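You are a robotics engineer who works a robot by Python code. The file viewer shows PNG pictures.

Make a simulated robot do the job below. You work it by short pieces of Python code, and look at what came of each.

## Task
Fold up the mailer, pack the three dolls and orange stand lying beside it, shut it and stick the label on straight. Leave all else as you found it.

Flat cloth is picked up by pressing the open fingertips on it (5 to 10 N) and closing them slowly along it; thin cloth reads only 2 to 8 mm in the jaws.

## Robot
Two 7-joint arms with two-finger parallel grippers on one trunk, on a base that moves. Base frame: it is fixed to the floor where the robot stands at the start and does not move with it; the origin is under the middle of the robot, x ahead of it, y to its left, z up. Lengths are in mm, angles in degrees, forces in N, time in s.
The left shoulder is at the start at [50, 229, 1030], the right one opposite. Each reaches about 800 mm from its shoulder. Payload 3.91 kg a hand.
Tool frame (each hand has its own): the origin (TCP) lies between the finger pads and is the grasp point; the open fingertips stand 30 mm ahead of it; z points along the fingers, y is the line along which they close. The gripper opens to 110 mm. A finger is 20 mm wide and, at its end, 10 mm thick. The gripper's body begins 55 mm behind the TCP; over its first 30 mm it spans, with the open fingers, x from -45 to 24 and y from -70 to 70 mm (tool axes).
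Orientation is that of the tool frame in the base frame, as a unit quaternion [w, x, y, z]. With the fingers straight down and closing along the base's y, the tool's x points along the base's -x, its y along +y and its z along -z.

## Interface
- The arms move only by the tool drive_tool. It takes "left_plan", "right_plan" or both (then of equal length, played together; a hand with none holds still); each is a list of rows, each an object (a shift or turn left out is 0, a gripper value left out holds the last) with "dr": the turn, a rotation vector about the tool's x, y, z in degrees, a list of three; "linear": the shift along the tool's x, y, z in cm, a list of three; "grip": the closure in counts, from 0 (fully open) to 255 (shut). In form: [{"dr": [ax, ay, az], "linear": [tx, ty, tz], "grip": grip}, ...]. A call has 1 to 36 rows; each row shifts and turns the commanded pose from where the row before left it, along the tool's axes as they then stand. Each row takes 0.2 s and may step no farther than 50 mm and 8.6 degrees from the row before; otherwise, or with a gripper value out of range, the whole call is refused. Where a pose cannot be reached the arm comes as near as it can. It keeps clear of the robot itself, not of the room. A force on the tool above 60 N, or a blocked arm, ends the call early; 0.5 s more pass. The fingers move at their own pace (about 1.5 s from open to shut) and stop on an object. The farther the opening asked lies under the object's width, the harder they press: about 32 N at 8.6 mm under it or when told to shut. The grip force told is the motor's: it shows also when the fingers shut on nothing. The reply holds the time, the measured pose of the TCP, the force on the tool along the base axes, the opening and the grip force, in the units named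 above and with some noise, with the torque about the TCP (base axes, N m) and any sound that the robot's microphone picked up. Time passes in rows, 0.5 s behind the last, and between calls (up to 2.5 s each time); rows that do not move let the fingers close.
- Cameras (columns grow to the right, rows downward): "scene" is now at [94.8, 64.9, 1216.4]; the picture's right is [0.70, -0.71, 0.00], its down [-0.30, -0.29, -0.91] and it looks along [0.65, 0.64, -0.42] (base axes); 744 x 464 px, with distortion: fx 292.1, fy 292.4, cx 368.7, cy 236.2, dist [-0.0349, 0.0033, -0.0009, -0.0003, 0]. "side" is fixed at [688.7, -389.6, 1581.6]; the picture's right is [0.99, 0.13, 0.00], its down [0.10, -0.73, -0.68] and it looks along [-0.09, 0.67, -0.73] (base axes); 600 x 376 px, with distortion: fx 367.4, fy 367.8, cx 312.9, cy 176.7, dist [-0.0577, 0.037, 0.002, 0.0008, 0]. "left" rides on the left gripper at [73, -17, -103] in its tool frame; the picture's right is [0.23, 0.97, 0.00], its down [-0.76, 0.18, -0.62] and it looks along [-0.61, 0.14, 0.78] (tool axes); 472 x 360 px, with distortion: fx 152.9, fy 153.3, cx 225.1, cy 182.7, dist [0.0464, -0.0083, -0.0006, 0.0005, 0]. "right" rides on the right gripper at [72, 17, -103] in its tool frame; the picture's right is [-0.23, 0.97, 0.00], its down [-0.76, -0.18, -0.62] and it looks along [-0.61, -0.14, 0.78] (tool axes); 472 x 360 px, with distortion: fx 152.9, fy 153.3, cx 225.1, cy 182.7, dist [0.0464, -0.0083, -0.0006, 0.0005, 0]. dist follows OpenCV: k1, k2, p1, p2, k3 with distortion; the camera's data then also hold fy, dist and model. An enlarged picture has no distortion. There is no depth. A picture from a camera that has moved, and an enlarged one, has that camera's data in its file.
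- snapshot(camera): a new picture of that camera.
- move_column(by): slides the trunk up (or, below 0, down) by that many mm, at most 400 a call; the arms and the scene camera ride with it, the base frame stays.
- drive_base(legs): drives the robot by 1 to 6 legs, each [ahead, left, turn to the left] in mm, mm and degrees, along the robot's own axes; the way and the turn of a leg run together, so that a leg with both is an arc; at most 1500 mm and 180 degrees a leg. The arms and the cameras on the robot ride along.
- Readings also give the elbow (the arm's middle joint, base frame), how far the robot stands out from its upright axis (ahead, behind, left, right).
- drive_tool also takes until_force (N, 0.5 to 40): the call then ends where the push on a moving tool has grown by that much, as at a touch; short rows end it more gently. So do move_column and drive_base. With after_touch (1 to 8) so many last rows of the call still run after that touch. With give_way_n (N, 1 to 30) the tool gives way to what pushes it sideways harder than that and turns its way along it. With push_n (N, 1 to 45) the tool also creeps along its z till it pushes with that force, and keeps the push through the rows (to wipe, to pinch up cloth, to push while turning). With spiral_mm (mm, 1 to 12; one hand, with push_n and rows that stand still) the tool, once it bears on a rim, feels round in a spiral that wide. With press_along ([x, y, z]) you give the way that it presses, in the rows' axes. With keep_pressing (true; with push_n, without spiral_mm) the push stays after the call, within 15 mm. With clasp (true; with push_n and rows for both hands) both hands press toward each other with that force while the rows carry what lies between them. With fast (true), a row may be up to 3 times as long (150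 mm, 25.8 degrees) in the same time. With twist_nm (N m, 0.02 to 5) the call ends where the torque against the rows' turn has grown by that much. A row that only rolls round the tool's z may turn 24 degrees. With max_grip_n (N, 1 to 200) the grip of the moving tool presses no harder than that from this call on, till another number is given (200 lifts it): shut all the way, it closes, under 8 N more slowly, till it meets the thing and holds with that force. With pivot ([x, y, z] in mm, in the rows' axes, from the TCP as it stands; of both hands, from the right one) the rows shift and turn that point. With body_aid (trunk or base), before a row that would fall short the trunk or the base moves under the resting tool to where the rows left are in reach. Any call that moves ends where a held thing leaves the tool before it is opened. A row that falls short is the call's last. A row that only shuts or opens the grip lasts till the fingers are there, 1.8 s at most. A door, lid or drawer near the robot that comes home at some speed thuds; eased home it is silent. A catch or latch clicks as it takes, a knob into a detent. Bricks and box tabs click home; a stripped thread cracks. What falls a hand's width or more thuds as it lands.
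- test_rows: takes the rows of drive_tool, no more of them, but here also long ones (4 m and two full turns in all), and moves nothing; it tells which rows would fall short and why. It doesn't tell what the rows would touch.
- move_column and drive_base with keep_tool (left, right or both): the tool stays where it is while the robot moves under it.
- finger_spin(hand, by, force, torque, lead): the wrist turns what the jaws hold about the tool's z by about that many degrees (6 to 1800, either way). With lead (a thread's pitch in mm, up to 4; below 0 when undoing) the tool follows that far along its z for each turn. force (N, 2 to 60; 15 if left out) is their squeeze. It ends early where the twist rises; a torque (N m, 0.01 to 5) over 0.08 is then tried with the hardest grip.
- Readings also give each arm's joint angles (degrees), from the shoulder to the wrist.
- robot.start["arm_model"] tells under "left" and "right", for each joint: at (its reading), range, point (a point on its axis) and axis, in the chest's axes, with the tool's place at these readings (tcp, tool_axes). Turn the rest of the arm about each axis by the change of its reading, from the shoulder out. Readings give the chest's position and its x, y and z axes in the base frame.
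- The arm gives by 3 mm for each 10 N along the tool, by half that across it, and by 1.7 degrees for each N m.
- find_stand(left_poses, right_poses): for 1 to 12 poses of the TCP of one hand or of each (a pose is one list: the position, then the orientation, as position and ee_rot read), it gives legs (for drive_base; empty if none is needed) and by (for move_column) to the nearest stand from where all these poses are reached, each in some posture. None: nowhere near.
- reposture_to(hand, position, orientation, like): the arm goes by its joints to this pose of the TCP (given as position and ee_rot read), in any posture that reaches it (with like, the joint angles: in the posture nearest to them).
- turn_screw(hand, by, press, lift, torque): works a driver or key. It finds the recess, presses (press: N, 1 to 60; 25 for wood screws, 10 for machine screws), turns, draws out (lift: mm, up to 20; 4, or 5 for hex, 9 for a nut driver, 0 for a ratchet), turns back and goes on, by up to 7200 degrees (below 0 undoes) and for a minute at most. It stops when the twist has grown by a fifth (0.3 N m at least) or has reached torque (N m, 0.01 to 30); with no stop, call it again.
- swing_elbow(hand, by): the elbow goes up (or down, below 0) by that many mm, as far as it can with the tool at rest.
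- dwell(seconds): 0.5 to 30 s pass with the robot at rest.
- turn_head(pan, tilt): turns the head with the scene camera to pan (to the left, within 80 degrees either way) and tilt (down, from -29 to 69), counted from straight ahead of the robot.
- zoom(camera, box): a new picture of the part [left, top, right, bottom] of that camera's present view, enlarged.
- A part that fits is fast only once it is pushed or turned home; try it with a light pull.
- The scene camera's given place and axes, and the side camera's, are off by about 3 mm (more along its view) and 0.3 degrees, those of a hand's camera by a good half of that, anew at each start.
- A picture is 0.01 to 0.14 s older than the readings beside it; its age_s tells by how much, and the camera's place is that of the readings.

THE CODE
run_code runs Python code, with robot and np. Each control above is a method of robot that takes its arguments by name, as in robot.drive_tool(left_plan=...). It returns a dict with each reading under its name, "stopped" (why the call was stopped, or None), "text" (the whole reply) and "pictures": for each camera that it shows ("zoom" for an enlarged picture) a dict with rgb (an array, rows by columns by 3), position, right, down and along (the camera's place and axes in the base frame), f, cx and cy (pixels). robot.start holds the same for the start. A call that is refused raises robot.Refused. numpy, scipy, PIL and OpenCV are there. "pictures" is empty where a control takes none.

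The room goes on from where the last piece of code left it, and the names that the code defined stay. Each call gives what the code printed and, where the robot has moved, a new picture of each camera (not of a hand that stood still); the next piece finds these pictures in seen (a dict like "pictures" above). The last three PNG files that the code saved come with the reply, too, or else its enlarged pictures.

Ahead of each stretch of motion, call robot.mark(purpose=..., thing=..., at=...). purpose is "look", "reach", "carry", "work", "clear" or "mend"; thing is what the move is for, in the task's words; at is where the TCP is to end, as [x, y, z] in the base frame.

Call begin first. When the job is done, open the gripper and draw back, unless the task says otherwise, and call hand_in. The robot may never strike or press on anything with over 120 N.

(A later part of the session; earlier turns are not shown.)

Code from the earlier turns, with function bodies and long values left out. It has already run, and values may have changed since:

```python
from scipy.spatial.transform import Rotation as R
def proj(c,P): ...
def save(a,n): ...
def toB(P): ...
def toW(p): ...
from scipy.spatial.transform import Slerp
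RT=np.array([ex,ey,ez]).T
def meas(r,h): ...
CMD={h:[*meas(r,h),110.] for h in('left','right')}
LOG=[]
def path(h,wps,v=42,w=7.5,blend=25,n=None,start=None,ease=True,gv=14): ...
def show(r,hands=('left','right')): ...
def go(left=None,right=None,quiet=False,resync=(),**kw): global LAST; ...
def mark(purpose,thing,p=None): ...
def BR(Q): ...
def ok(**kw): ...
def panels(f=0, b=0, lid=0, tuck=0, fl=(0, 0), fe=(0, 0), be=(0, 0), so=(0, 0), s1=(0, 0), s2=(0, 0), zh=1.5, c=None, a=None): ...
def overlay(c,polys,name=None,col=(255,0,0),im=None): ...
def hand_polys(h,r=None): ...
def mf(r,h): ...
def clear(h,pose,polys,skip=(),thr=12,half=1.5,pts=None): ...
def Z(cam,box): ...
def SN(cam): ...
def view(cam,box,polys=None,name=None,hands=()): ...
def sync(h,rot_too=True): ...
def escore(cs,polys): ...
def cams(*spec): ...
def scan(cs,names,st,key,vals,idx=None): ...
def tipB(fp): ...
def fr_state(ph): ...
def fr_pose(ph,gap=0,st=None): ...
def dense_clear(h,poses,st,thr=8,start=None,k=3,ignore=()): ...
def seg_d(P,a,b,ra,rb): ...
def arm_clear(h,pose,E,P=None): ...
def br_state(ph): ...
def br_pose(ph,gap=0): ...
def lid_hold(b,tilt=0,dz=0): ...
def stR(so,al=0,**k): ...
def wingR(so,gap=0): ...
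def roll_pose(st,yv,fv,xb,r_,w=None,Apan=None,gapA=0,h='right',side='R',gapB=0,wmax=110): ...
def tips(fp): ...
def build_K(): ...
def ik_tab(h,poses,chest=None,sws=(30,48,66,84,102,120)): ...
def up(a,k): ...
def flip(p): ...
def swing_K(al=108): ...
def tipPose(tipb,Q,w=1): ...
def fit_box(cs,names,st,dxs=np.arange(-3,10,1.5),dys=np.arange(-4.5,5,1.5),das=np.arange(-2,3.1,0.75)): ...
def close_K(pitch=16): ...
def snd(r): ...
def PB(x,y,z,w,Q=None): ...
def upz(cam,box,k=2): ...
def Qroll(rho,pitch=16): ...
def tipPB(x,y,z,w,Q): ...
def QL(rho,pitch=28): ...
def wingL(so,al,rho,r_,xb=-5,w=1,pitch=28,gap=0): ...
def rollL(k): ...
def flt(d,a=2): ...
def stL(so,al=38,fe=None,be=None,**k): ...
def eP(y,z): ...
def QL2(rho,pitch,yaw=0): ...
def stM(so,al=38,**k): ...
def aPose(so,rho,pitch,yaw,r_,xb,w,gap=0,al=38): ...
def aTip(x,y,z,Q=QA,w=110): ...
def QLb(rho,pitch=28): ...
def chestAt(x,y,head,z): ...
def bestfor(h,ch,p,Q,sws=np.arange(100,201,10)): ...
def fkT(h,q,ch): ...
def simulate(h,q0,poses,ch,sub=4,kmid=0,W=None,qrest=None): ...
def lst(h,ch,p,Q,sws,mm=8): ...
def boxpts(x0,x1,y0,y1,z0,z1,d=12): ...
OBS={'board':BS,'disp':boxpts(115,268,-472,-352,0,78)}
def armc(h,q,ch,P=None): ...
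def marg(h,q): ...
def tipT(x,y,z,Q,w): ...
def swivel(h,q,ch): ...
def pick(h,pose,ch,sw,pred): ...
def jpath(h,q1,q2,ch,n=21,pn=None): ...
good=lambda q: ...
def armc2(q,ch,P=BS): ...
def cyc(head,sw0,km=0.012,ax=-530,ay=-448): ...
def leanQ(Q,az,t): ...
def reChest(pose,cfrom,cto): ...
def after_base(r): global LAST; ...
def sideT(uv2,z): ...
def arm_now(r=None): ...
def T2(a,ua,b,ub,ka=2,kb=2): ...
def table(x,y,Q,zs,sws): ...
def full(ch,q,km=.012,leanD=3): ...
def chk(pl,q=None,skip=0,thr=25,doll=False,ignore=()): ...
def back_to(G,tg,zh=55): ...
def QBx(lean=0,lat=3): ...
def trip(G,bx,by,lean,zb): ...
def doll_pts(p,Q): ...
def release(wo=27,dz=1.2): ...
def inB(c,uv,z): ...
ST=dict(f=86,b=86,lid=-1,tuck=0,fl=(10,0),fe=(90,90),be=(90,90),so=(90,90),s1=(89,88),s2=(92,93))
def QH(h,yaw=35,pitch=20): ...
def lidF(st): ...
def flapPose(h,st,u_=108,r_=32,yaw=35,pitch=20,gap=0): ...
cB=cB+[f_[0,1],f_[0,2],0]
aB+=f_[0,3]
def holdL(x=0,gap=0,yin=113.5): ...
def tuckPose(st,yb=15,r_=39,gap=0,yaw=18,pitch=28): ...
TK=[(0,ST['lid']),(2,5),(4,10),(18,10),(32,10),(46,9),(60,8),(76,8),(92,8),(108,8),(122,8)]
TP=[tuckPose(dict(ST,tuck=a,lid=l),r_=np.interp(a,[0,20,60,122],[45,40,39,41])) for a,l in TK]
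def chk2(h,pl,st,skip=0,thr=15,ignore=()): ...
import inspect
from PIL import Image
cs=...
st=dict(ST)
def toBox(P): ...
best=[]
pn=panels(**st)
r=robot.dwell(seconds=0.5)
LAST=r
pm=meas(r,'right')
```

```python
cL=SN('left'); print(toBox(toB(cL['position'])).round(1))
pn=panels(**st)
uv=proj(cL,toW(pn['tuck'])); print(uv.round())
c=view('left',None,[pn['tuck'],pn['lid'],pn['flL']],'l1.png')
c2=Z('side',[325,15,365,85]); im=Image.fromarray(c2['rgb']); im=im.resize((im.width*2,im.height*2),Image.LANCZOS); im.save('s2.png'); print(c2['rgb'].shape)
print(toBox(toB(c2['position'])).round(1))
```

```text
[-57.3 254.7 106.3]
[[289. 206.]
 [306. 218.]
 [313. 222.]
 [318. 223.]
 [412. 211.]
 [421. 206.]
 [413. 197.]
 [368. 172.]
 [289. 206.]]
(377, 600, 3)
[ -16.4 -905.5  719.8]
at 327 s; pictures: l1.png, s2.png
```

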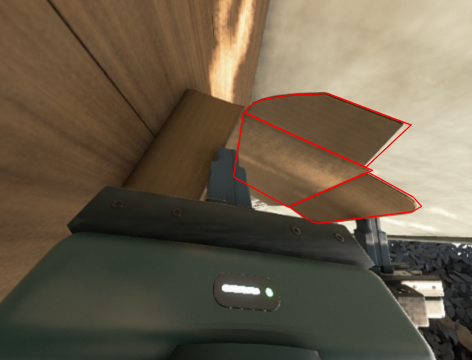

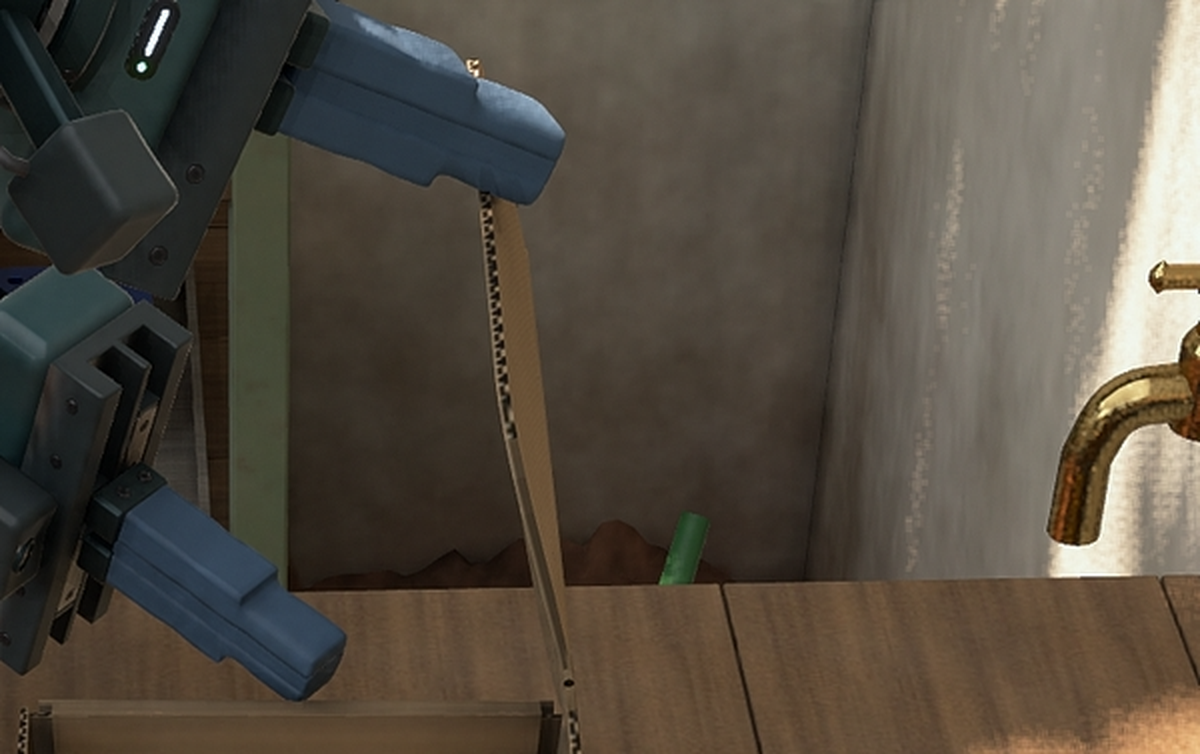

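```python
print(mf(LAST,'right'))
pl=path('right',TP[5:],v=5,w=5,blend=4)
print(len(pl),ok(right=pl))
mark('work','mailer tuck flap',TP[-1][0])
r=go(right=pl,until_force=14)
snd(r)
st=dict(st,tuck=120,lid=8)
view('side',[300,10,380,90],[],'s1.png',hands=())
view('left',[230,60,472,260],[],'l1.png')
```

```text
[-1.64 -3.15 14.98]
test 15 rows, step 1 : every row is in reach
15 True
t 329.9 stopped: None
 left: p [-92.5  64.1  88.9] -cmd [ 0.   0.  -0.1] rot err [-1.3  0.1 -0. ] F [-0.6  3.1 14.6] T [-0.3  -0.19 -0.01] w 0.0 gf 24.7 q [19, 55, -58, 110, -31, -15, -9] elb [-420.  394.  243.]
 right: p [-65.6 -62.9 228.7] -cmd [-1.8  3.   4. ] rot err [ 0.4 -0.1  0.1] F [-0.8  0.7  3.7] T [ 0.04 -0.07  0.04] w 0.1 gf 22.4 q [73, 20, -94, 112, 10, -75, -5] elb [-245. -407.  336.]
  | right joints allow a turn about the tool's z of: [180.0, -230.0]
  | stops so far: 1
at 330 s; pictures: scene, right, side, s1.png, l1.png
```

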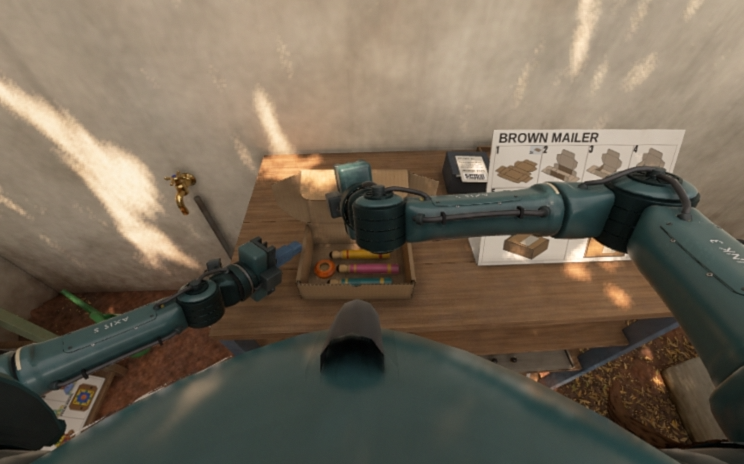

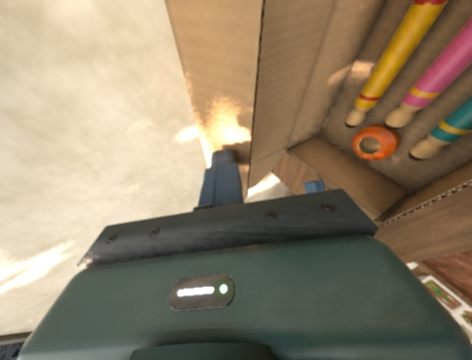

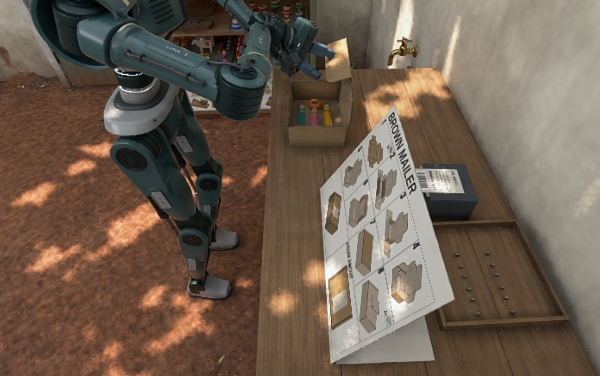

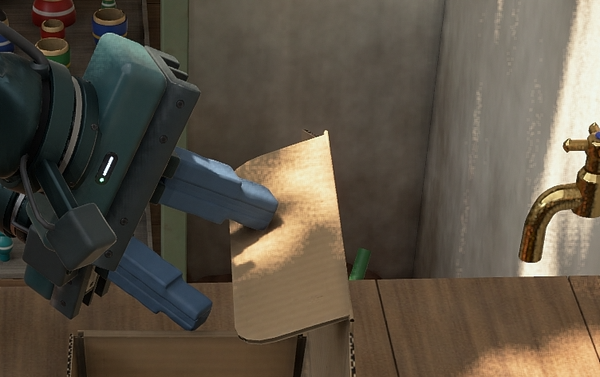

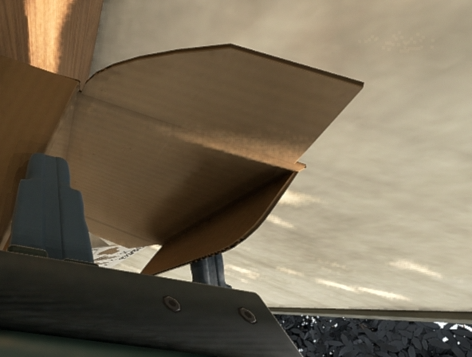

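```python
cs=cams(('side',[300,10,380,90]),('left',[230,60,472,260]),('right',[150,0,360,220]),('scene',[260,130,460,260]))
def fit_lid(cs,st,bs=np.arange(84,92,1.),ls=np.arange(-4,17,1.),names=('back','lid','flL','flR')):
    best=[]
    for b_ in bs:
        for l_ in ls:
            pn=panels(**dict(st,b=b_,lid=l_)); best.append((escore(cs,[pn[n] for n in names]),b_,l_))
    best.sort(reverse=True); print(np.round(best[:4],1).tolist()); st['b'],st['lid']=map(float,best[0][1:]); return st
fit_lid(cs,st)
scan(cs,['tuck'],st,'tuck',np.arange(80,135,1))
pn=panels(**st); print(st)
save(overlay(cs[0][0],[pn['tuck'],pn['lid']]),'s1.png')
save(overlay(cs[1][0],[pn[k] for k in('tuck','lid','flL','flR')]),'l1.png')
save(overlay(cs[2][0],list(pn.values())),'r1.png')
```

```text
[[122.5, 85.0, 5.0], [122.3, 89.0, -1.0], [121.0, 87.0, 2.0], [120.2, 88.0, 0.0]]
tuck None best 113 score 60.5 median 47.8
{'f': 86, 'b': 85.0, 'lid': 5.0, 'tuck': 113.0, 'fl': (9.0, 2.0), 'fe': (90, 90), 'be': (90, 90), 'so': (90, 90), 's1': (89, 88), 's2': (92, 93)}
at 330 s; pictures: s1.png, l1.png, r1.png
```

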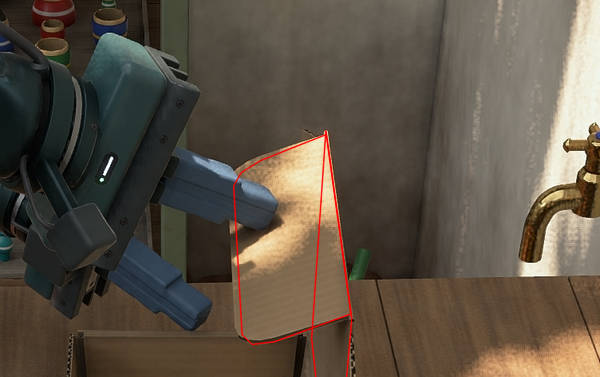

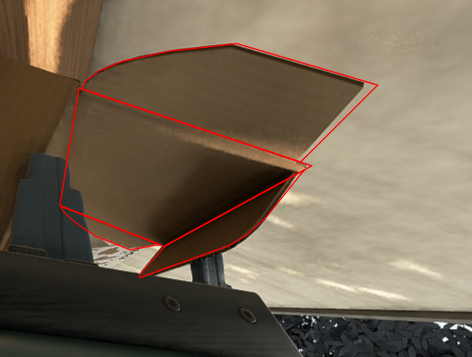

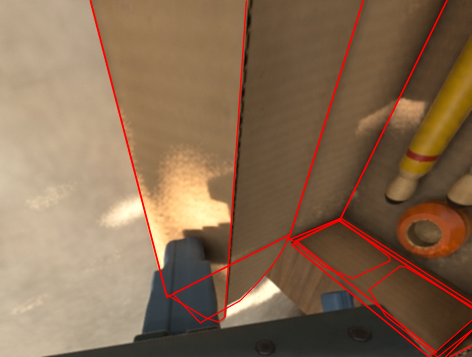

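```python
pn=panels(**dict(st,b=90,lid=0,fl=(0,0)))
print('flL',toBox(pn['flL']).round(1).tolist())
for k in('spL','inL','soL','spR','inR','soR','front','back'): print(k,toBox(pn[k]).round(1).tolist())
def flclear(b_,lid_,th):
    pn=panels(**dict(st,b=b_,lid=lid_,fl=(th,th))); P=toBox(pn['flL']); S=np.concatenate([np.linspace(P[i],P[i+1],60) for i in range(len(P)-1)])
    sp=toBox(pn['spL']); x1=sp[:,0].max(); y0=sp[:,1].min()-1.5; y1=sp[:,1].max()+1.5; zt=sp[:,2].max()+1.5
    dx=np.maximum(S[:,0]-x1,0); dy=np.maximum(np.maximum(y0-S[:,1],S[:,1]-y1),0); dz=S[:,2]-zt
    d=np.sqrt(dx**2+dy**2+np.maximum(dz,0)**2); ins=(dx==0)&(dy==0)&(dz<0); d[ins]=np.maximum(dz[ins],-(S[ins,1]-y0))
    return d.min()
ths=[10,20,30,40,50,60,70,80,85,90,95]
print('      ',ths)
for b_ in (86,90):
  for l_ in(0,10,20,25,30,35,40,50,60): print(b_,l_,[round(flclear(b_,l_,t),1) for t in ths])
```

```text
flL [[75.8, 107.2, 75.7], [75.8, 116.2, 77.7], [75.8, 128.2, 84.7], [75.8, 140.2, 95.7], [75.8, 155.2, 115.7], [75.8, 168.7, 139.7], [75.8, 168.7, 195.2], [75.8, 107.2, 216.2], [75.8, 107.2, 75.7]]
spL [[-74.0, 119.1, 72.0], [74.0, 119.1, 72.0], [74.0, 110.4, 72.2], [-74.0, 110.4, 72.2], [-74.0, 119.1, 72.0]]
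inL [[-73.7, 110.4, 72.2], [73.7, 110.4, 72.2], [71.3, 111.6, 6.0], [-71.3, 111.6, 6.0], [-73.7, 110.4, 72.2]]
soL [[-77.7, 119.1, 1.5], [77.7, 119.1, 1.5], [77.7, 119.1, 72.0], [-77.7, 119.1, 72.0], [-77.7, 119.1, 1.5]]
spR [[-74.0, -119.1, 72.0], [74.0, -119.1, 72.0], [74.0, -110.4, 72.3], [-74.0, -110.4, 72.3], [-74.0, -119.1, 72.0]]
inR [[-73.7, -110.4, 72.3], [73.7, -110.4, 72.3], [71.3, -111.6, 6.1], [-71.3, -111.6, 6.1], [-73.7, -110.4, 72.3]]
soR [[-77.7, -119.1, 1.5], [77.7, -119.1, 1.5], [77.7, -119.1, 72.0], [-77.7, -119.1, 72.0], [-77.7, -119.1, 1.5]]
front [[-75.8, -115.3, 1.5], [-80.7, -115.3, 72.0], [-80.7, 115.3, 72.0], [-75.8, 115.3, 1.5], [-75.8, -115.3, 1.5]]
back [[75.8, -115.3, 1.5], [75.8, -115.3, 73.7], [75.8, 115.3, 73.7], [75.8, 115.3, 1.5], [75.8, -115.3, 1.5]]
       [10, 20, 30, 40, 50, 60, 70, 80, 85, 90, 95]
86 0 [np.float64(6.8), np.float64(5.7), np.float64(4.9), np.float64(4.5), np.float64(4.2), np.float64(4.0), np.float64(3.9), np.float64(3.8), np.float64(4.0), np.float64(4.1), np.float64(4.4)]
86 10 [np.float64(6.1), np.float64(4.9), np.float64(3.9), np.float64(3.3), np.float64(3.0), np.float64(2.8), np.float64(2.7), np.float64(2.7), np.float64(2.9), np.float64(3.1), np.float64(3.4)]
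86 20 [np.float64(5.4), np.float64(4.0), np.float64(2.8), np.float64(2.1), np.float64(1.8), np.float64(1.6), np.float64(1.4), np.float64(1.3), np.float64(1.5), np.float64(2.1), np.float64(2.6)]
86 25 [np.float64(5.0), np.float64(3.5), np.float64(2.3), np.float64(1.5), np.float64(1.1), np.float64(0.8), np.float64(0.6), np.float64(0.5), np.float64(1.0), np.float64(1.7), np.float64(2.4)]
86 30 [np.float64(4.6), np.float64(3.0), np.float64(1.8), np.float64(0.9), np.float64(0.4), np.float64(0.1), np.float64(-0.2), np.float64(-0.2), np.float64(0.3), np.float64(1.7), np.float64(2.2)]
86 35 [np.float64(4.2), np.float64(2.5), np.float64(1.2), np.float64(0.3), np.float64(-0.2), np.float64(-0.7), np.float64(-1.1), np.float64(-1.4), np.float64(-0.4), np.float64(1.7), np.float64(2.2)]
86 40 [np.float64(3.7), np.float64(2.0), np.float64(0.6), np.float64(-0.3), np.float64(-0.9), np.float64(-1.9), np.float64(-2.8), np.float64(-2.7), np.float64(-1.2), np.float64(1.7), np.float64(2.2)]
86 50 [np.float64(2.7), np.float64(0.9), np.float64(-0.5), np.float64(-2.0), np.float64(-4.0), np.float64(-5.6), np.float64(-7.2), np.float64(-5.9), np.float64(-2.9), np.float64(1.7), np.float64(2.2)]
86 60 [np.float64(1.6), np.float64(-0.3), np.float64(-2.2), np.float64(-4.4), np.float64(-7.3), np.float64(-10.2), np.float64(-11.7), np.float64(-9.0), np.float64(-3.7), np.float64(1.7), np.float64(2.3)]
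90 0 [np.float64(2.8), np.float64(2.7), np.float64(2.6), np.float64(2.6), np.float64(2.5), np.float64(2.6), np.float64(2.7), np.float64(2.8), np.float64(2.9), np.float64(2.9), np.float64(3.0)]
90 10 [np.float64(2.6), np.float64(2.4), np.float64(2.3), np.float64(2.2), np.float64(2.2), np.float64(2.2), np.float64(2.3), np.float64(2.4), np.float64(2.6), np.float64(2.7), np.float64(2.8)]
90 20 [np.float64(2.3), np.float64(2.1), np.float64(2.0), np.float64(1.8), np.float64(1.4), np.float64(1.1), np.float64(0.9), np.float64(0.8), np.float64(1.2), np.float64(1.9), np.float64(2.5)]
90 25 [np.float64(2.1), np.float64(2.0), np.float64(1.8), np.float64(1.2), np.float64(0.8), np.float64(0.4), np.float64(0.1), np.float64(0.0), np.float64(0.6), np.float64(1.7), np.float64(2.3)]
90 30 [np.float64(2.0), np.float64(1.8), np.float64(1.3), np.float64(0.6), np.float64(0.1), np.float64(-0.4), np.float64(-0.7), np.float64(-0.8), np.float64(-0.3), np.float64(1.7), np.float64(2.1)]
90 35 [np.float64(1.8), np.float64(1.6), np.float64(0.7), np.float64(0.0), np.float64(-0.6), np.float64(-1.4), np.float64(-2.3), np.float64(-2.3), np.float64(-1.0), np.float64(1.7), np.float64(2.0)]
90 40 [np.float64(1.7), np.float64(1.1), np.float64(0.2), np.float64(-0.6), np.float64(-1.9), np.float64(-3.2), np.float64(-4.2), np.float64(-4.0), np.float64(-1.7), np.float64(1.7), np.float64(2.0)]
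90 50 [np.float64(1.4), np.float64(0.3), np.float64(-0.9), np.float64(-2.8), np.float64(-5.2), np.float64(-7.2), np.float64(-9.6), np.float64(-7.4), np.float64(-3.7), np.float64(1.7), np.float64(1.9)]
90 60 [np.float64(0.7), np.float64(-0.6), np.float64(-2.7), np.float64(-5.2), np.float64(-8.3), np.float64(-11.6), np.float64(-11.7), np.float64(-9.0), np.float64(-3.7), np.float64(1.7), np.float64(1.8)]
at 330 s; pictures: none, as the robot has not moved
```

```python
st2=dict(st,b=86,lid=3,tuck=58,fl=(9,2))
preL=flapPose('left',st2,gap=12); preR=flapPose('right',st2,gap=12)
def tipb(p): return toBox(p[0]+30*p[1][:,2]).round(1)
print(tipb(preL),tipb(preR))
QL=QH('left'); QR=QH('right'); Q0=QH('right',18,28); Qm=QH('right',26,24)
sync('left'); CMD['left'][2]=1.; CMD['left'][1]=QL
print(toBox(CMD['left'][0]+30*QL[:,2]))
wR=[tipPB(30,10,238,1,Q0),tipPB(2,-15,262,1,Q0),tipPB(0,-120,235,1,Qm),tipPB(45,-195,198,1,QR),preR]
wL=[tipPB(6,124,100,1,QL),tipPB(30,185,165,1,QL),tipPB(62,195,185,1,QL),preL]
plR=path('right',wR,v=30,blend=25); plL=path('left',wL,v=30,blend=25,n=len(plR)-3); plL=[tuple(CMD['left'])]*3+plL
print(len(plR),len(plL))
chk2('right',plR,st2,skip=2); chk2('left',plL,st2,skip=5)
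print(ok(left=plL,right=plR))
FK=[(0,3),(3,13),(14,23),(28,22),(45,20),(62,18),(80,17),(97,22),(97,35),(97,48),(96,58),(95,64)]
for th,l_ in FK:
    s=dict(st2,lid=l_,b=86 if l_<30 else 88 if l_<50 else 90,fl=(max(th,9),max(th,2)))
    a,b_=flapPose('left',s),flapPose('right',s); print(th,l_,tipb(a),tipb(b_),clear('right',b_,panels(**s),thr=14,pts=OBS))
```

```text
[111.4 171.2 181.3] [ 118.9 -171.9  181.1]
[  8.16429496 119.17074178  73.99399477]
13 13
right 13 margin 10 [ 67.  55. -91. 101.   1. -13. -14.] {'f+:flR': (8.7, 11), 'f-:flR': (8.2, 10), 'F+:flR': (12.0, 11), 'F-:flR': (11.1, 11)}
left 13 margin 28 [ 63.  62. -87. 102.   7.  -8. -21.] {'f+:flL': (7.5, 10), 'f-:flL': (8.6, 10), 'F+:flL': (11.4, 11), 'F-:flL': (12.1, 12)}
test 13 rows, step 1 : every row is in reach
True
0 3 [104.5 161.4 181.3] [ 112.  -162.1  181.1] {'f+:flR': 1.3, 'f-:flR': 3.4, 'F+:flR': 0.1, 'F-:flR': -0.0}
3 13 [ 85.5 161.3 182.4] [  91.8 -162.   183.4] {'f+:flR': 1.2, 'f-:flR': 5.3, 'F+:flR': 0.0, 'F-:flR': 1.8}
14 23 [ 61.4 160.  178. ] [  61.4 -160.   178. ] {'f+:flR': 1.5, 'f-:flR': 6.9, 'F+:flR': 0.0, 'F-:flR': 5.3}
28 22 [ 50.  154.7 174.2] [  50.  -154.7  174.2] {'f+:flR': 1.5, 'f-:flR': 5.9, 'F+:flR': 0.0, 'F-:flR': 4.5}
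45 20 [ 39.6 144.  171.6] [  39.6 -144.   171.6] {'f+:flR': 1.5, 'f-:flR': 4.0, 'F+:flR': 0.0, 'F-:flR': 2.9}
62 18 [ 33.9 132.2 171.7] [  33.9 -132.2  171.7] {'f+:flR': 0.4, 'f-:flR': 1.0, 'F+:flR': 3.1, 'F-:flR': 4.1}
80 17 [ 32.  123.4 171.8] [  32.  -123.4  171.8] {'f+:flR': 1.1, 'f-:flR': 0.5, 'F+:flR': 11.5, 'F-:flR': 10.6}
97 22 [ 22.5 115.5 166.3] [  22.5 -115.5  166.3] {'f+:flR': 2.8, 'f-:flR': 0.2}
97 35 [ -1.9 115.9 146.6] [  -1.9 -115.9  146.6] {'f+:flR': 3.2, 'f-:flR': 0.7}
97 48 [-16.1 115.7 125.5] [ -16.1 -115.7  125.5] {'f+:flR': 3.0, 'f-:flR': 0.9, 'F-:flR': 13.0}
96 58 [-27.2 116.4 103.6] [ -27.2 -116.4  103.6] {'f+:flR': 3.2, 'f-:flR': 0.4, 'F-:flR': 12.4}
95 64 [-29.7 116.3  92.1] [ -29.7 -116.3   92.1] {'f+:feR': 10.2, 'f+:flR': 2.6, 'f-:flR': -0.6, 'F-:flR': 11.7, 'f+:soR': 8.7, 'f+:spR': 8.4, 'f+:inR': 8.4}
at 330 s; pictures: scene, side
```

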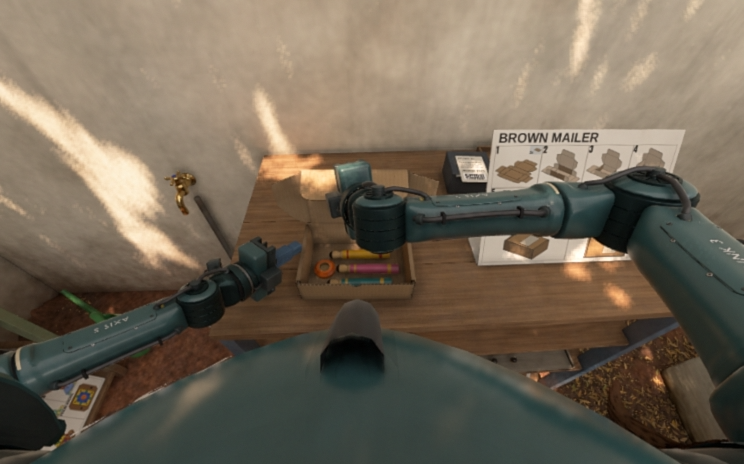

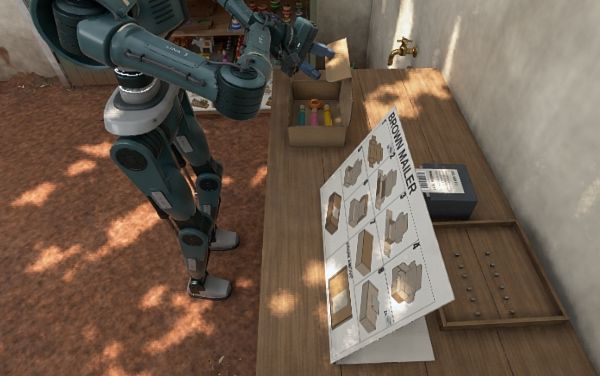

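```python
mark('reach','mailer lid side flaps',preR[0])
r=go(left=plL+[plL[-1]],right=plR+[plR[-1]]); snd(r)
cs=cams(('side',[300,10,380,90]),('left',[120,40,400,260]),('right',[70,40,350,260]),('scene',[260,130,460,260]))
st=dict(st2)
fit_lid(cs,st,ls=np.arange(-4,14,1.))
scan(cs,['tuck'],st,'tuck',np.arange(40,90,1))
scan(cs,['flL'],st,'fl',np.arange(-10,25,1),0); scan(cs,['flR'],st,'fl',np.arange(-10,25,1),1)
pn=panels(**st); print(st)
for i,h in((1,'left'),(2,'right')):
    im=overlay(cs[i][0],list(pn.values())); overlay(cs[i][0],hand_polys(h),col=(0,255,0),im=im); save(im,h+'_v.png')
save(overlay(cs[3][0],list(pn.values())),'sc.png')
```

```text
t 333.0 stopped: None
 left: p [ 12.8 111.  187.1] -cmd [-0.5  0.8 -4.4] rot err [-0.2  0.   0. ] F [0.4 0.5 0. ] T [ 0.   -0.03 -0.03] w 0.0 gf 24.9 q [62, 62, -86, 102, 4, -8, -19] elb [-341.  408.  345.]
 right: p [   6.8 -264.1  192.4] -cmd [1.2 1.2 1. ] rot err [ 0.1  0.1 -0.2] F [-0.1  0.1 -0.9] T [ 0.02 -0.01  0.02] w 0.1 gf 22.6 q [69, 55, -94, 102, -4, -14, -8] elb [-352. -558.  353.]
  | left joints allow a turn about the tool's z of: [240.0, -310.0]
  | right joints allow a turn about the tool's z of: [310.0, -240.0]
  | stops so far: 1
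[[115.5, 84.0, -3.0], [114.6, 86.0, -3.0], [114.2, 84.0, -2.0], [113.9, 84.0, 1.0]]
tuck None best 73 score 34.9 median 30.6
fl 0 best 24 score 20.0 median 18.1
fl 1 best 0 score 17.2 median 13.4
{'f': 86, 'b': 84.0, 'lid': -3.0, 'tuck': 73.0, 'fl': (24.0, 0.0), 'fe': (90, 90), 'be': (90, 90), 'so': (90, 90), 's1': (89, 88), 's2': (92, 93)}
at 333 s; pictures: scene, right, left, side, left_v.png, right_v.png, sc.png
```

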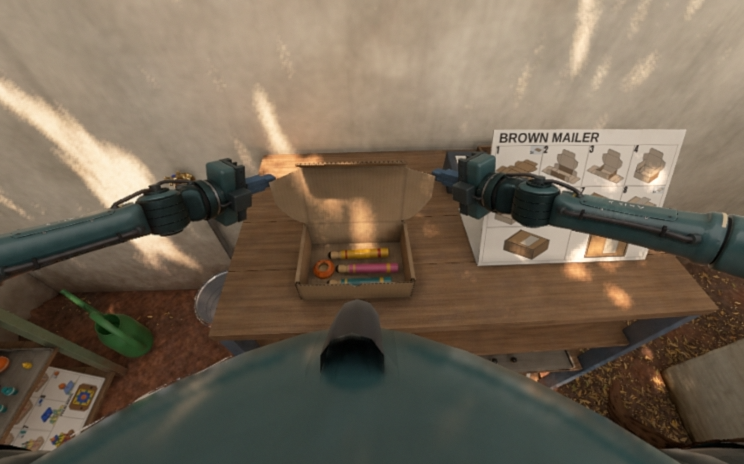

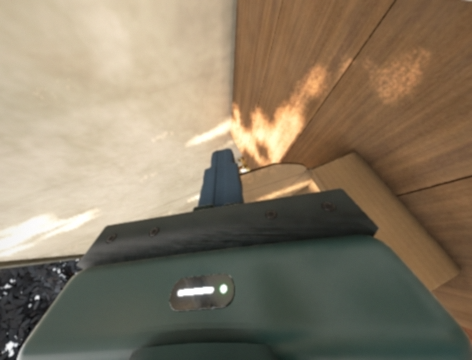

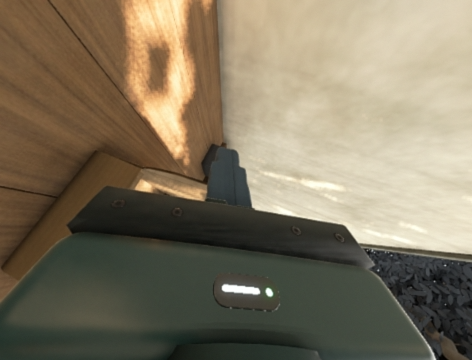

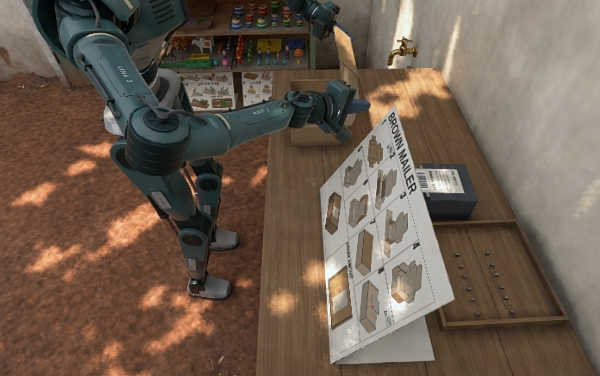

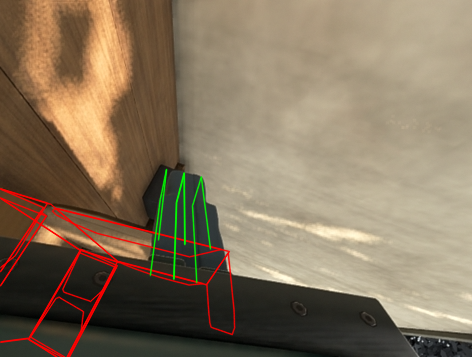

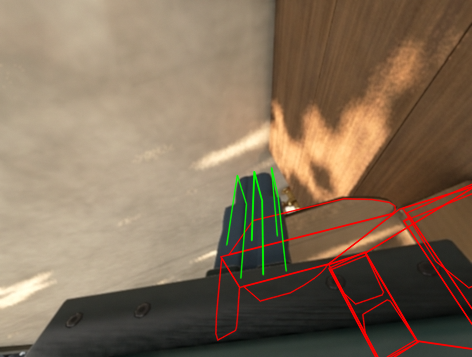

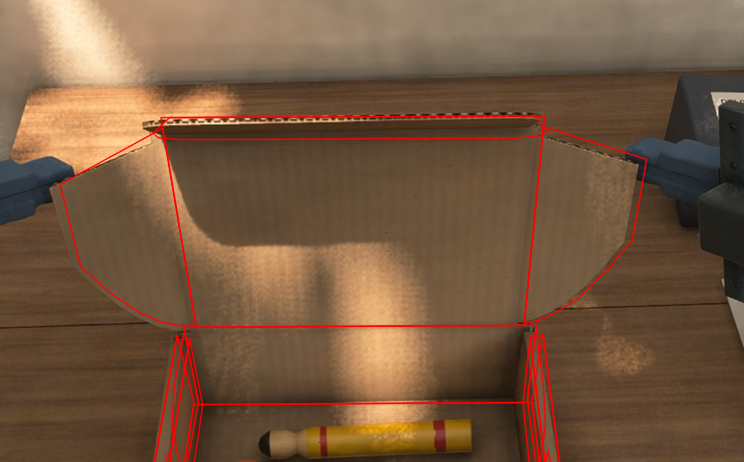

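```python
cs=cams(('side',[280,20,380,160]),('left',[40,80,300,300]),('right',[190,80,472,300]),('scene',[260,130,460,260]),('scene',[280,200,440,310]))
st=dict(st2,lid=5,tuck=60)
names=['front','back','spL','spR','soL','soR','lid','flL','flR','tuck']
from scipy.optimize import minimize
def full_fit(cs,st,names,keys,x0=(0,0,0),step=(2,2,1),iters=3,rng=4):
    st=dict(st); x=list(x0)
    def sc(s,x): pn=panels(**s,c=cB+[x[0],x[1],0],a=aB+x[2]); return escore(cs,[pn[n] for n in names])
    for it in range(iters):
        f=1 if it==0 else .5
        best=max(((sc(st,[x[0]+i*step[0]*f,x[1]+j*step[1]*f,x[2]+k*step[2]*f]),i,j,k) for i in range(-2,3) for j in range(-2,3) for k in range(-2,3)))
        x=[x[0]+best[1]*step[0]*f,x[1]+best[2]*step[1]*f,x[2]+best[3]*step[2]*f]
        for key,idx,d in keys:
            def mod(v):
                s=dict(st)
                if idx is None: s[key]=st[key]+v
                else: t=list(st[key]); t[idx]+=v; s[key]=tuple(t)
                return s
            v=max(np.arange(-rng,rng+1)*d*f,key=lambda v:sc(mod(v),x)); st=mod(float(v))
        print(round(sc(st,x),1),x,{k:st[k] for k in('b','lid','tuck','fl')})
    return st,x
st,x=full_fit(cs,st,names,[('lid',None,2),('tuck',None,3),('fl',0,2),('fl',1,2)],iters=4)
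pn=panels(**st,c=cB+[x[0],x[1],0],a=aB+x[2])
save(overlay(cs[0][0],[pn[n] for n in names]),'s1.png');save(overlay(cs[3][0],[pn[n] for n in names]),'sc.png');save(overlay(cs[4][0],[pn[n] for n in names]),'sc2.png')
```

```text
425.8 [2, 2, 1] {'b': 86, 'lid': -3.0, 'tuck': 60.0, 'fl': (17.0, 0.0)}
430.4 [1.0, 2.0, 1.0] {'b': 86, 'lid': -3.0, 'tuck': 60.0, 'fl': (16.0, -2.0)}
430.4 [1.0, 2.0, 1.0] {'b': 86, 'lid': -3.0, 'tuck': 60.0, 'fl': (16.0, -2.0)}
430.4 [1.0, 2.0, 1.0] {'b': 86, 'lid': -3.0, 'tuck': 60.0, 'fl': (16.0, -2.0)}
at 333 s; pictures: s1.png, sc.png, sc2.png
```

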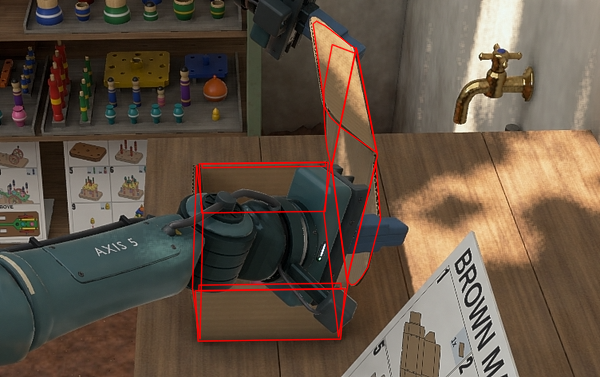

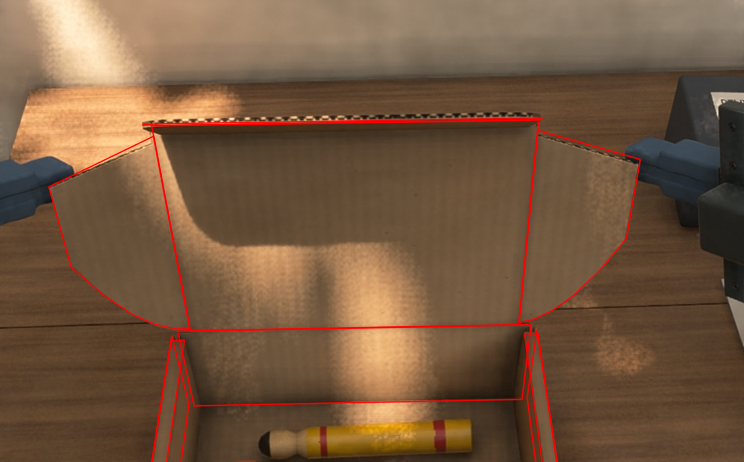

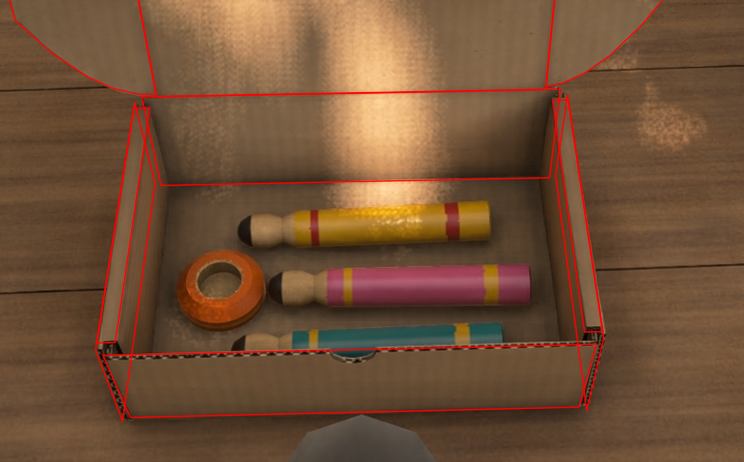

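```python
cB=cB+[x[0],x[1],0]; aB=aB+x[2]; print(cB,aB)
pn=panels(**st)
cl=Z('left',[110,130,260,245]); cr=Z('right',[210,125,360,240])
for c,h,nm in((cl,'left','flL'),(cr,'right','flR')):
    a=np.array(overlay(c,[pn[nm],pn['back']])); im=np.concatenate([c['rgb'],a[...,:3]],1); Image.fromarray(im).resize((im.shape[1]*3//2,im.shape[0]*3//2),Image.LANCZOS).save(h+'_v.png')
    print(h,toBox(toB(c['position'])).round(1),tipb(meas(LAST,h)), clear(h,(*meas(LAST,h),1),pn,thr=20,pts=OBS))
```

```text
[-81.5 -71.5   0. ] -1.2999999999999998
left [ 50.8 302.  207.3] [112.9 168.  176.9] {'f+:flL': 10.7, 'f-:flL': 10.8, 'F+:flL': 8.9, 'F-:flL': 9.6}
right [  46.4 -308.2  211.5] [ 116.1 -174.8  182.2] {'f+:flR': 4.4, 'f-:flR': 3.8, 'F+:flR': 12.7, 'F-:flR': 11.2}
at 333 s; pictures: left_v.png, right_v.png
```

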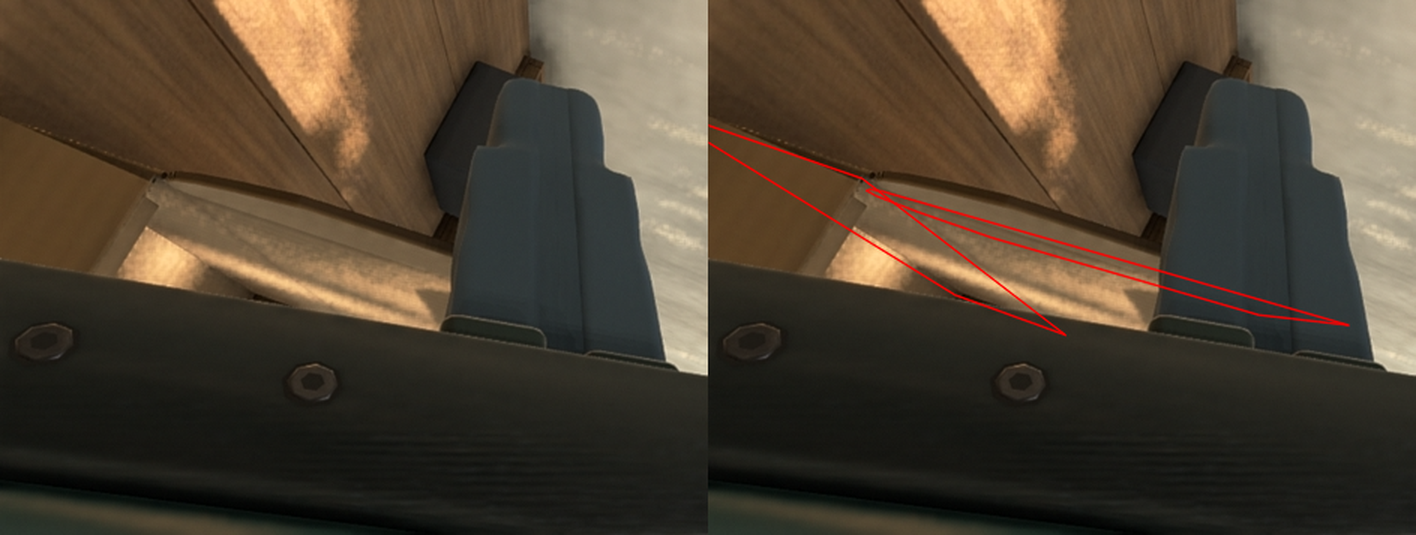

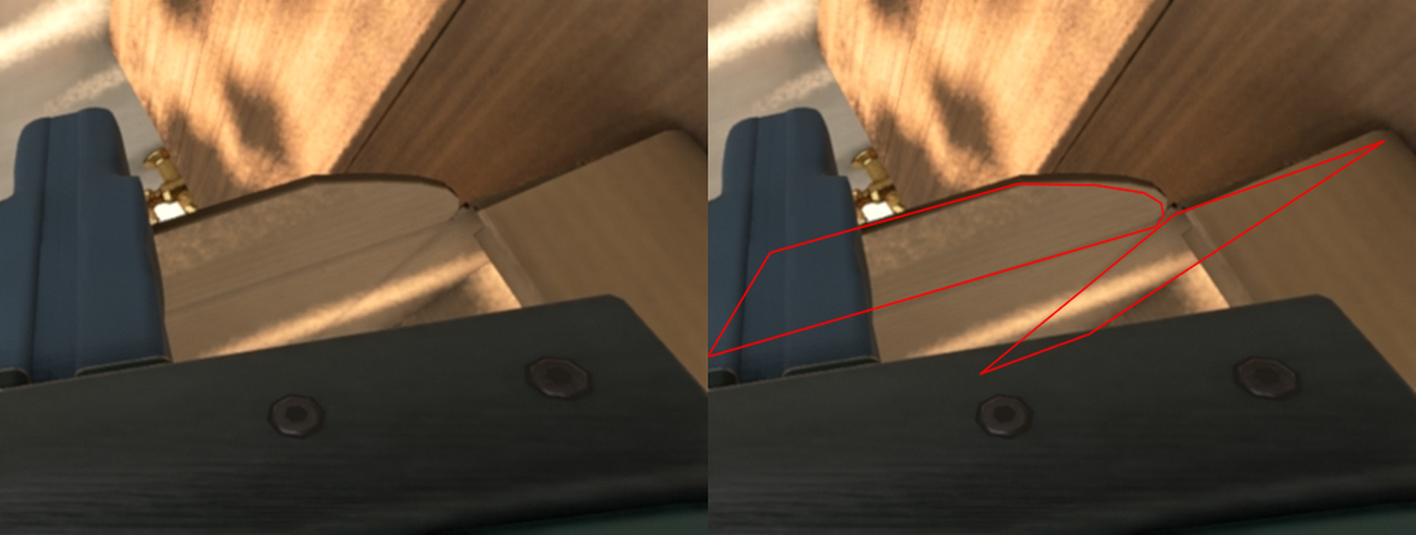

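```python
st.update(fl=(9.5,-2.0),lid=-3,tuck=60)
sync('left',False); sync('right',False); CMD['left'][2]=CMD['right'][2]=1.
def fp(fl,l_,gap=0,b_=None,**k):
    s=dict(st,lid=l_,b=b_ or (86 if l_<30 else 88 if l_<50 else 90),fl=fl); return flapPose('left',s,gap=gap,**k),flapPose('right',s,gap=gap,**k)
def sym(seq,ns):
    out=[[],[]]; cur=[tuple(CMD['left']),tuple(CMD['right'])]
    for (a,b_),n in zip(seq,ns):
        for k,e in enumerate((a,b_)):
            s0=cur[k]; sl=Slerp([0,1],R.from_matrix([s0[1],e[1]]))
            out[k]+=[(s0[0]+(e[0]-s0[0])*t,sl(t).as_matrix(),e[2]) for t in np.arange(1,n+1)/n]; cur[k]=e
    return out
seq=[fp((9.5,-2),-3,gap=0.5),fp((10,2),8),fp((12,7),18),fp((18,16),24),fp((30,30),23)]
for a,b_ in seq: print(tipb(a),tipb(b_))
plL,plR=sym(seq,[2,3,3,2,2])
print(ok(left=plL,right=plR))
mark('work','mailer lid side flaps',seq[-1][1][0])
r=go(left=plL+[plL[-1]],right=plR+[plR[-1]]); snd(r)
cs=cams(('side',[280,20,380,160]),('left',[40,80,300,300]),('right',[190,80,472,300]),('scene',[260,130,460,260]),('scene',[280,200,440,310]))
s_,x=full_fit(cs,dict(st,lid=23,fl=(30,30)),names,[('lid',None,2),('fl',0,4),('fl',1,4),('tuck',None,2)],iters=3)
pn=panels(**s_,c=cB+[x[0],x[1],0],a=aB+x[2])
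save(overlay(cs[0][0],[pn[n] for n in names]),'s1.png');save(overlay(cs[3][0],[pn[n] for n in names]),'sc.png')
```

```text
[116.  162.4 179. ] [ 128.2 -163.3  177.5]
[ 93.9 161.1 182.2] [ 102.4 -162.   182.8]
[ 72.9 160.7 180.8] [  78.  -161.6  182. ]
[ 55.7 158.9 176.1] [  57.6 -159.5  176.8]
[ 46.4 153.6 172.9] [  46.4 -153.6  172.9]
test 12 rows, step 1 : every row is in reach
True
t 335.9 stopped: None
 left: p [-54.2  99.5 183. ] -cmd [ 0.1  1.8 -0.1] rot err [-0.   0.1  0.1] F [-0.1  1.8  1.6] T [-0.03 -0.   -0.01] w 0.0 gf 24.8 q [48, 67, -76, 117, -7, -17, -14] elb [-382.  425.  332.]
 right: p [ -62.1 -243.7  182.3] -cmd [-0.1 -2.  -0.8] rot err [ 0.2  0.4 -0. ] F [-0.5 -3.   1.8] T [ 0.01 -0.01  0.04] w 0.1 gf 22.4 q [62, 60, -91, 116, -12, -23, -5] elb [-383. -571.  341.]
  | left joints allow a turn about the tool's z of: [220.0, -300.0]
  | right joints allow a turn about the tool's z of: [300.0, -220.0]
  | stops so far: 1
344.1 [2, 4, -1] {'b': 86, 'lid': 21.0, 'tuck': 68.0, 'fl': (22.0, 18.0)}
346.1 [1.0, 4.0, -1.0] {'b': 86, 'lid': 20.0, 'tuck': 69.0, 'fl': (18.0, 18.0)}
351.2 [0.0, 4.0, -1.0] {'b': 86, 'lid': 19.0, 'tuck': 65.0, 'fl': (10.0, 12.0)}
at 336 s; pictures: scene, right, left, side, s1.png, sc.png
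```

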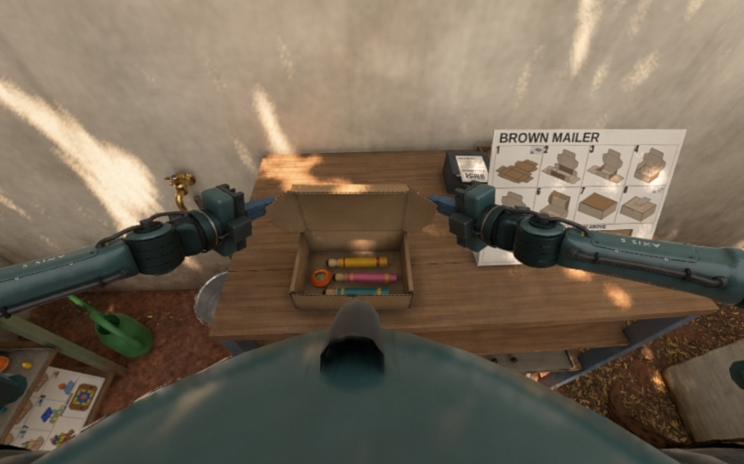

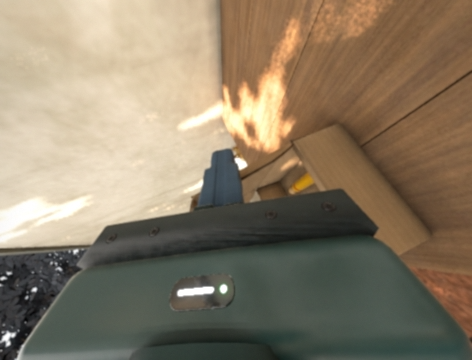

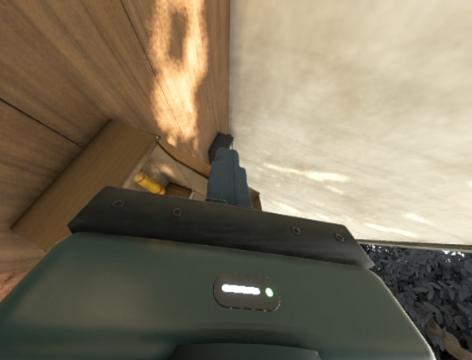

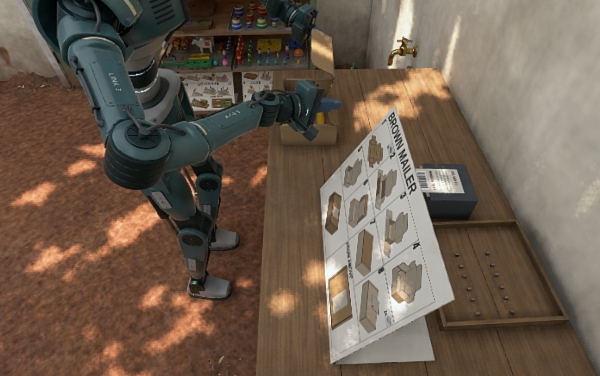

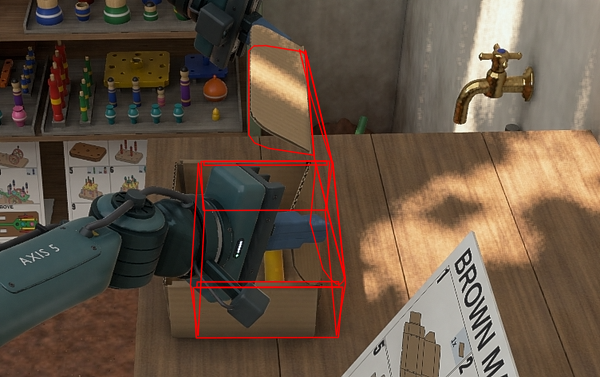

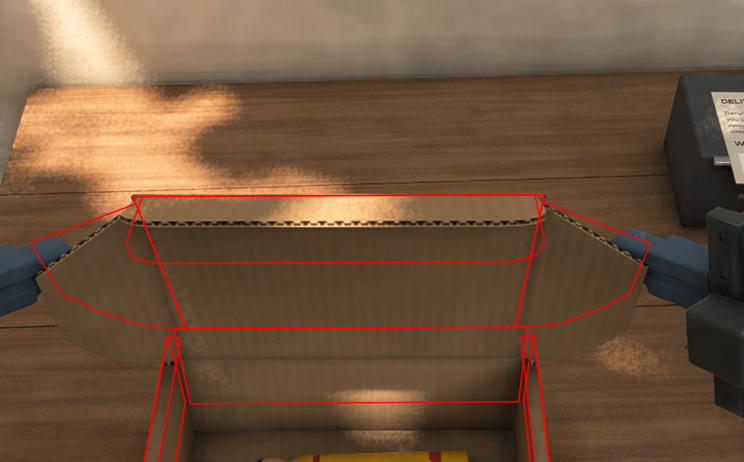

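```python
cs=cams(('side',[270,20,370,160]),('left',[40,80,300,300]),('right',[190,80,472,300]),('scene',[260,150,460,280]),('scene',[275,215,435,325]))
base_n=['front','back','spL','spR','soL','soR']
print(fit_box(cs,base_n,st,dxs=np.arange(-36,-15,2),dys=np.arange(-2,11,2),das=np.arange(-4,2.1,1)))
```

```text
[[286.6 -24.    6.   -1. ]
 [281.  -24.    6.   -2. ]
 [277.6 -26.    6.   -1. ]
 [276.3 -24.    4.   -2. ]]
at 336 s; pictures: 709_zoom.png, 710_zoom.png, 711_zoom.png
```

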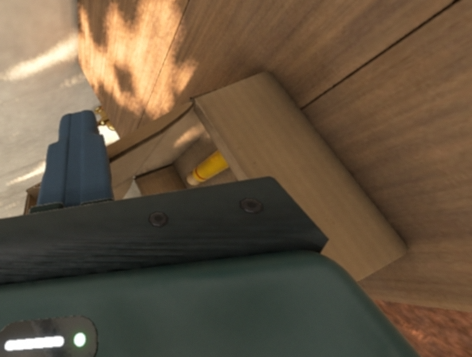

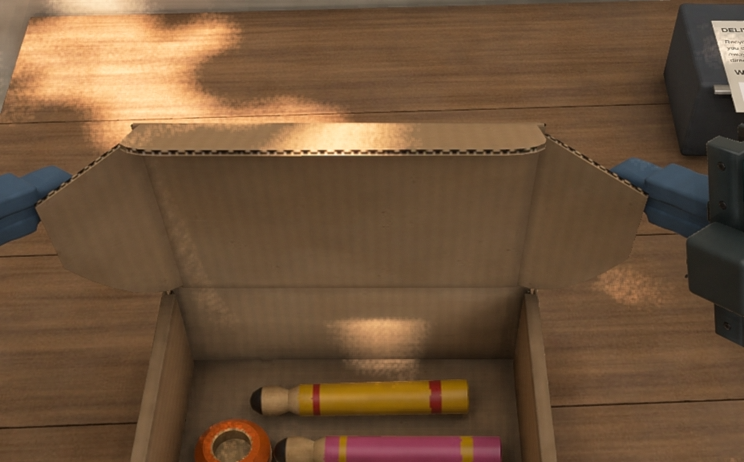

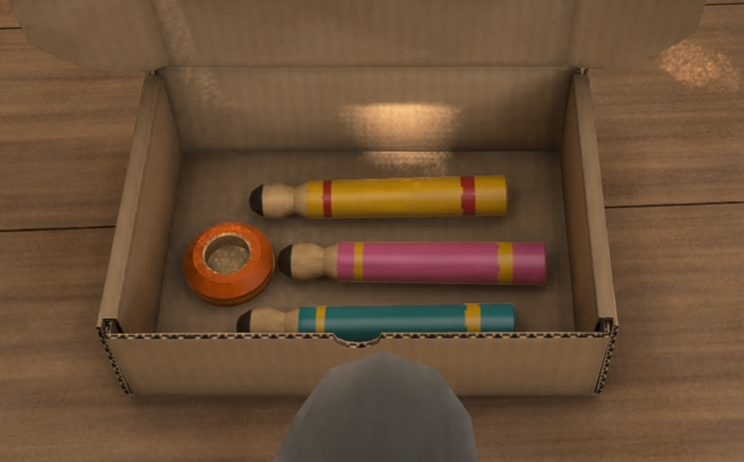

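```python
s_,x=full_fit(cs,dict(st,lid=10,fl=(28,28),tuck=62),names,[('lid',None,2),('fl',0,3),('fl',1,3),('tuck',None,2),('b',None,1)],x0=(-24,6,-1.3),step=(1,1,.5),iters=3)
pn=panels(**s_,c=cB+[x[0],x[1],0],a=aB+x[2])
save(overlay(cs[0][0],[pn[n] for n in names]),'s1.png');save(overlay(cs[3][0],[pn[n] for n in names]),'sc.png')
a=np.array(overlay(cs[1][0],[pn[n] for n in names]))[...,:3]; b_=np.array(overlay(cs[2][0],[pn[n] for n in names]))[...,:3]; Image.fromarray(np.concatenate([a,b_],1)).save('h.png')
```

```text
474.8 [-24, 5, -1.3] {'b': 86.0, 'lid': 10.0, 'tuck': 60.0, 'fl': (31.0, 28.0)}
481.0 [-24.5, 5.5, -1.55] {'b': 86.0, 'lid': 10.0, 'tuck': 60.0, 'fl': (32.5, 25.0)}
481.0 [-24.5, 5.5, -1.55] {'b': 86.0, 'lid': 10.0, 'tuck': 60.0, 'fl': (32.5, 25.0)}
at 336 s; pictures: s1.png, sc.png, h.png
```

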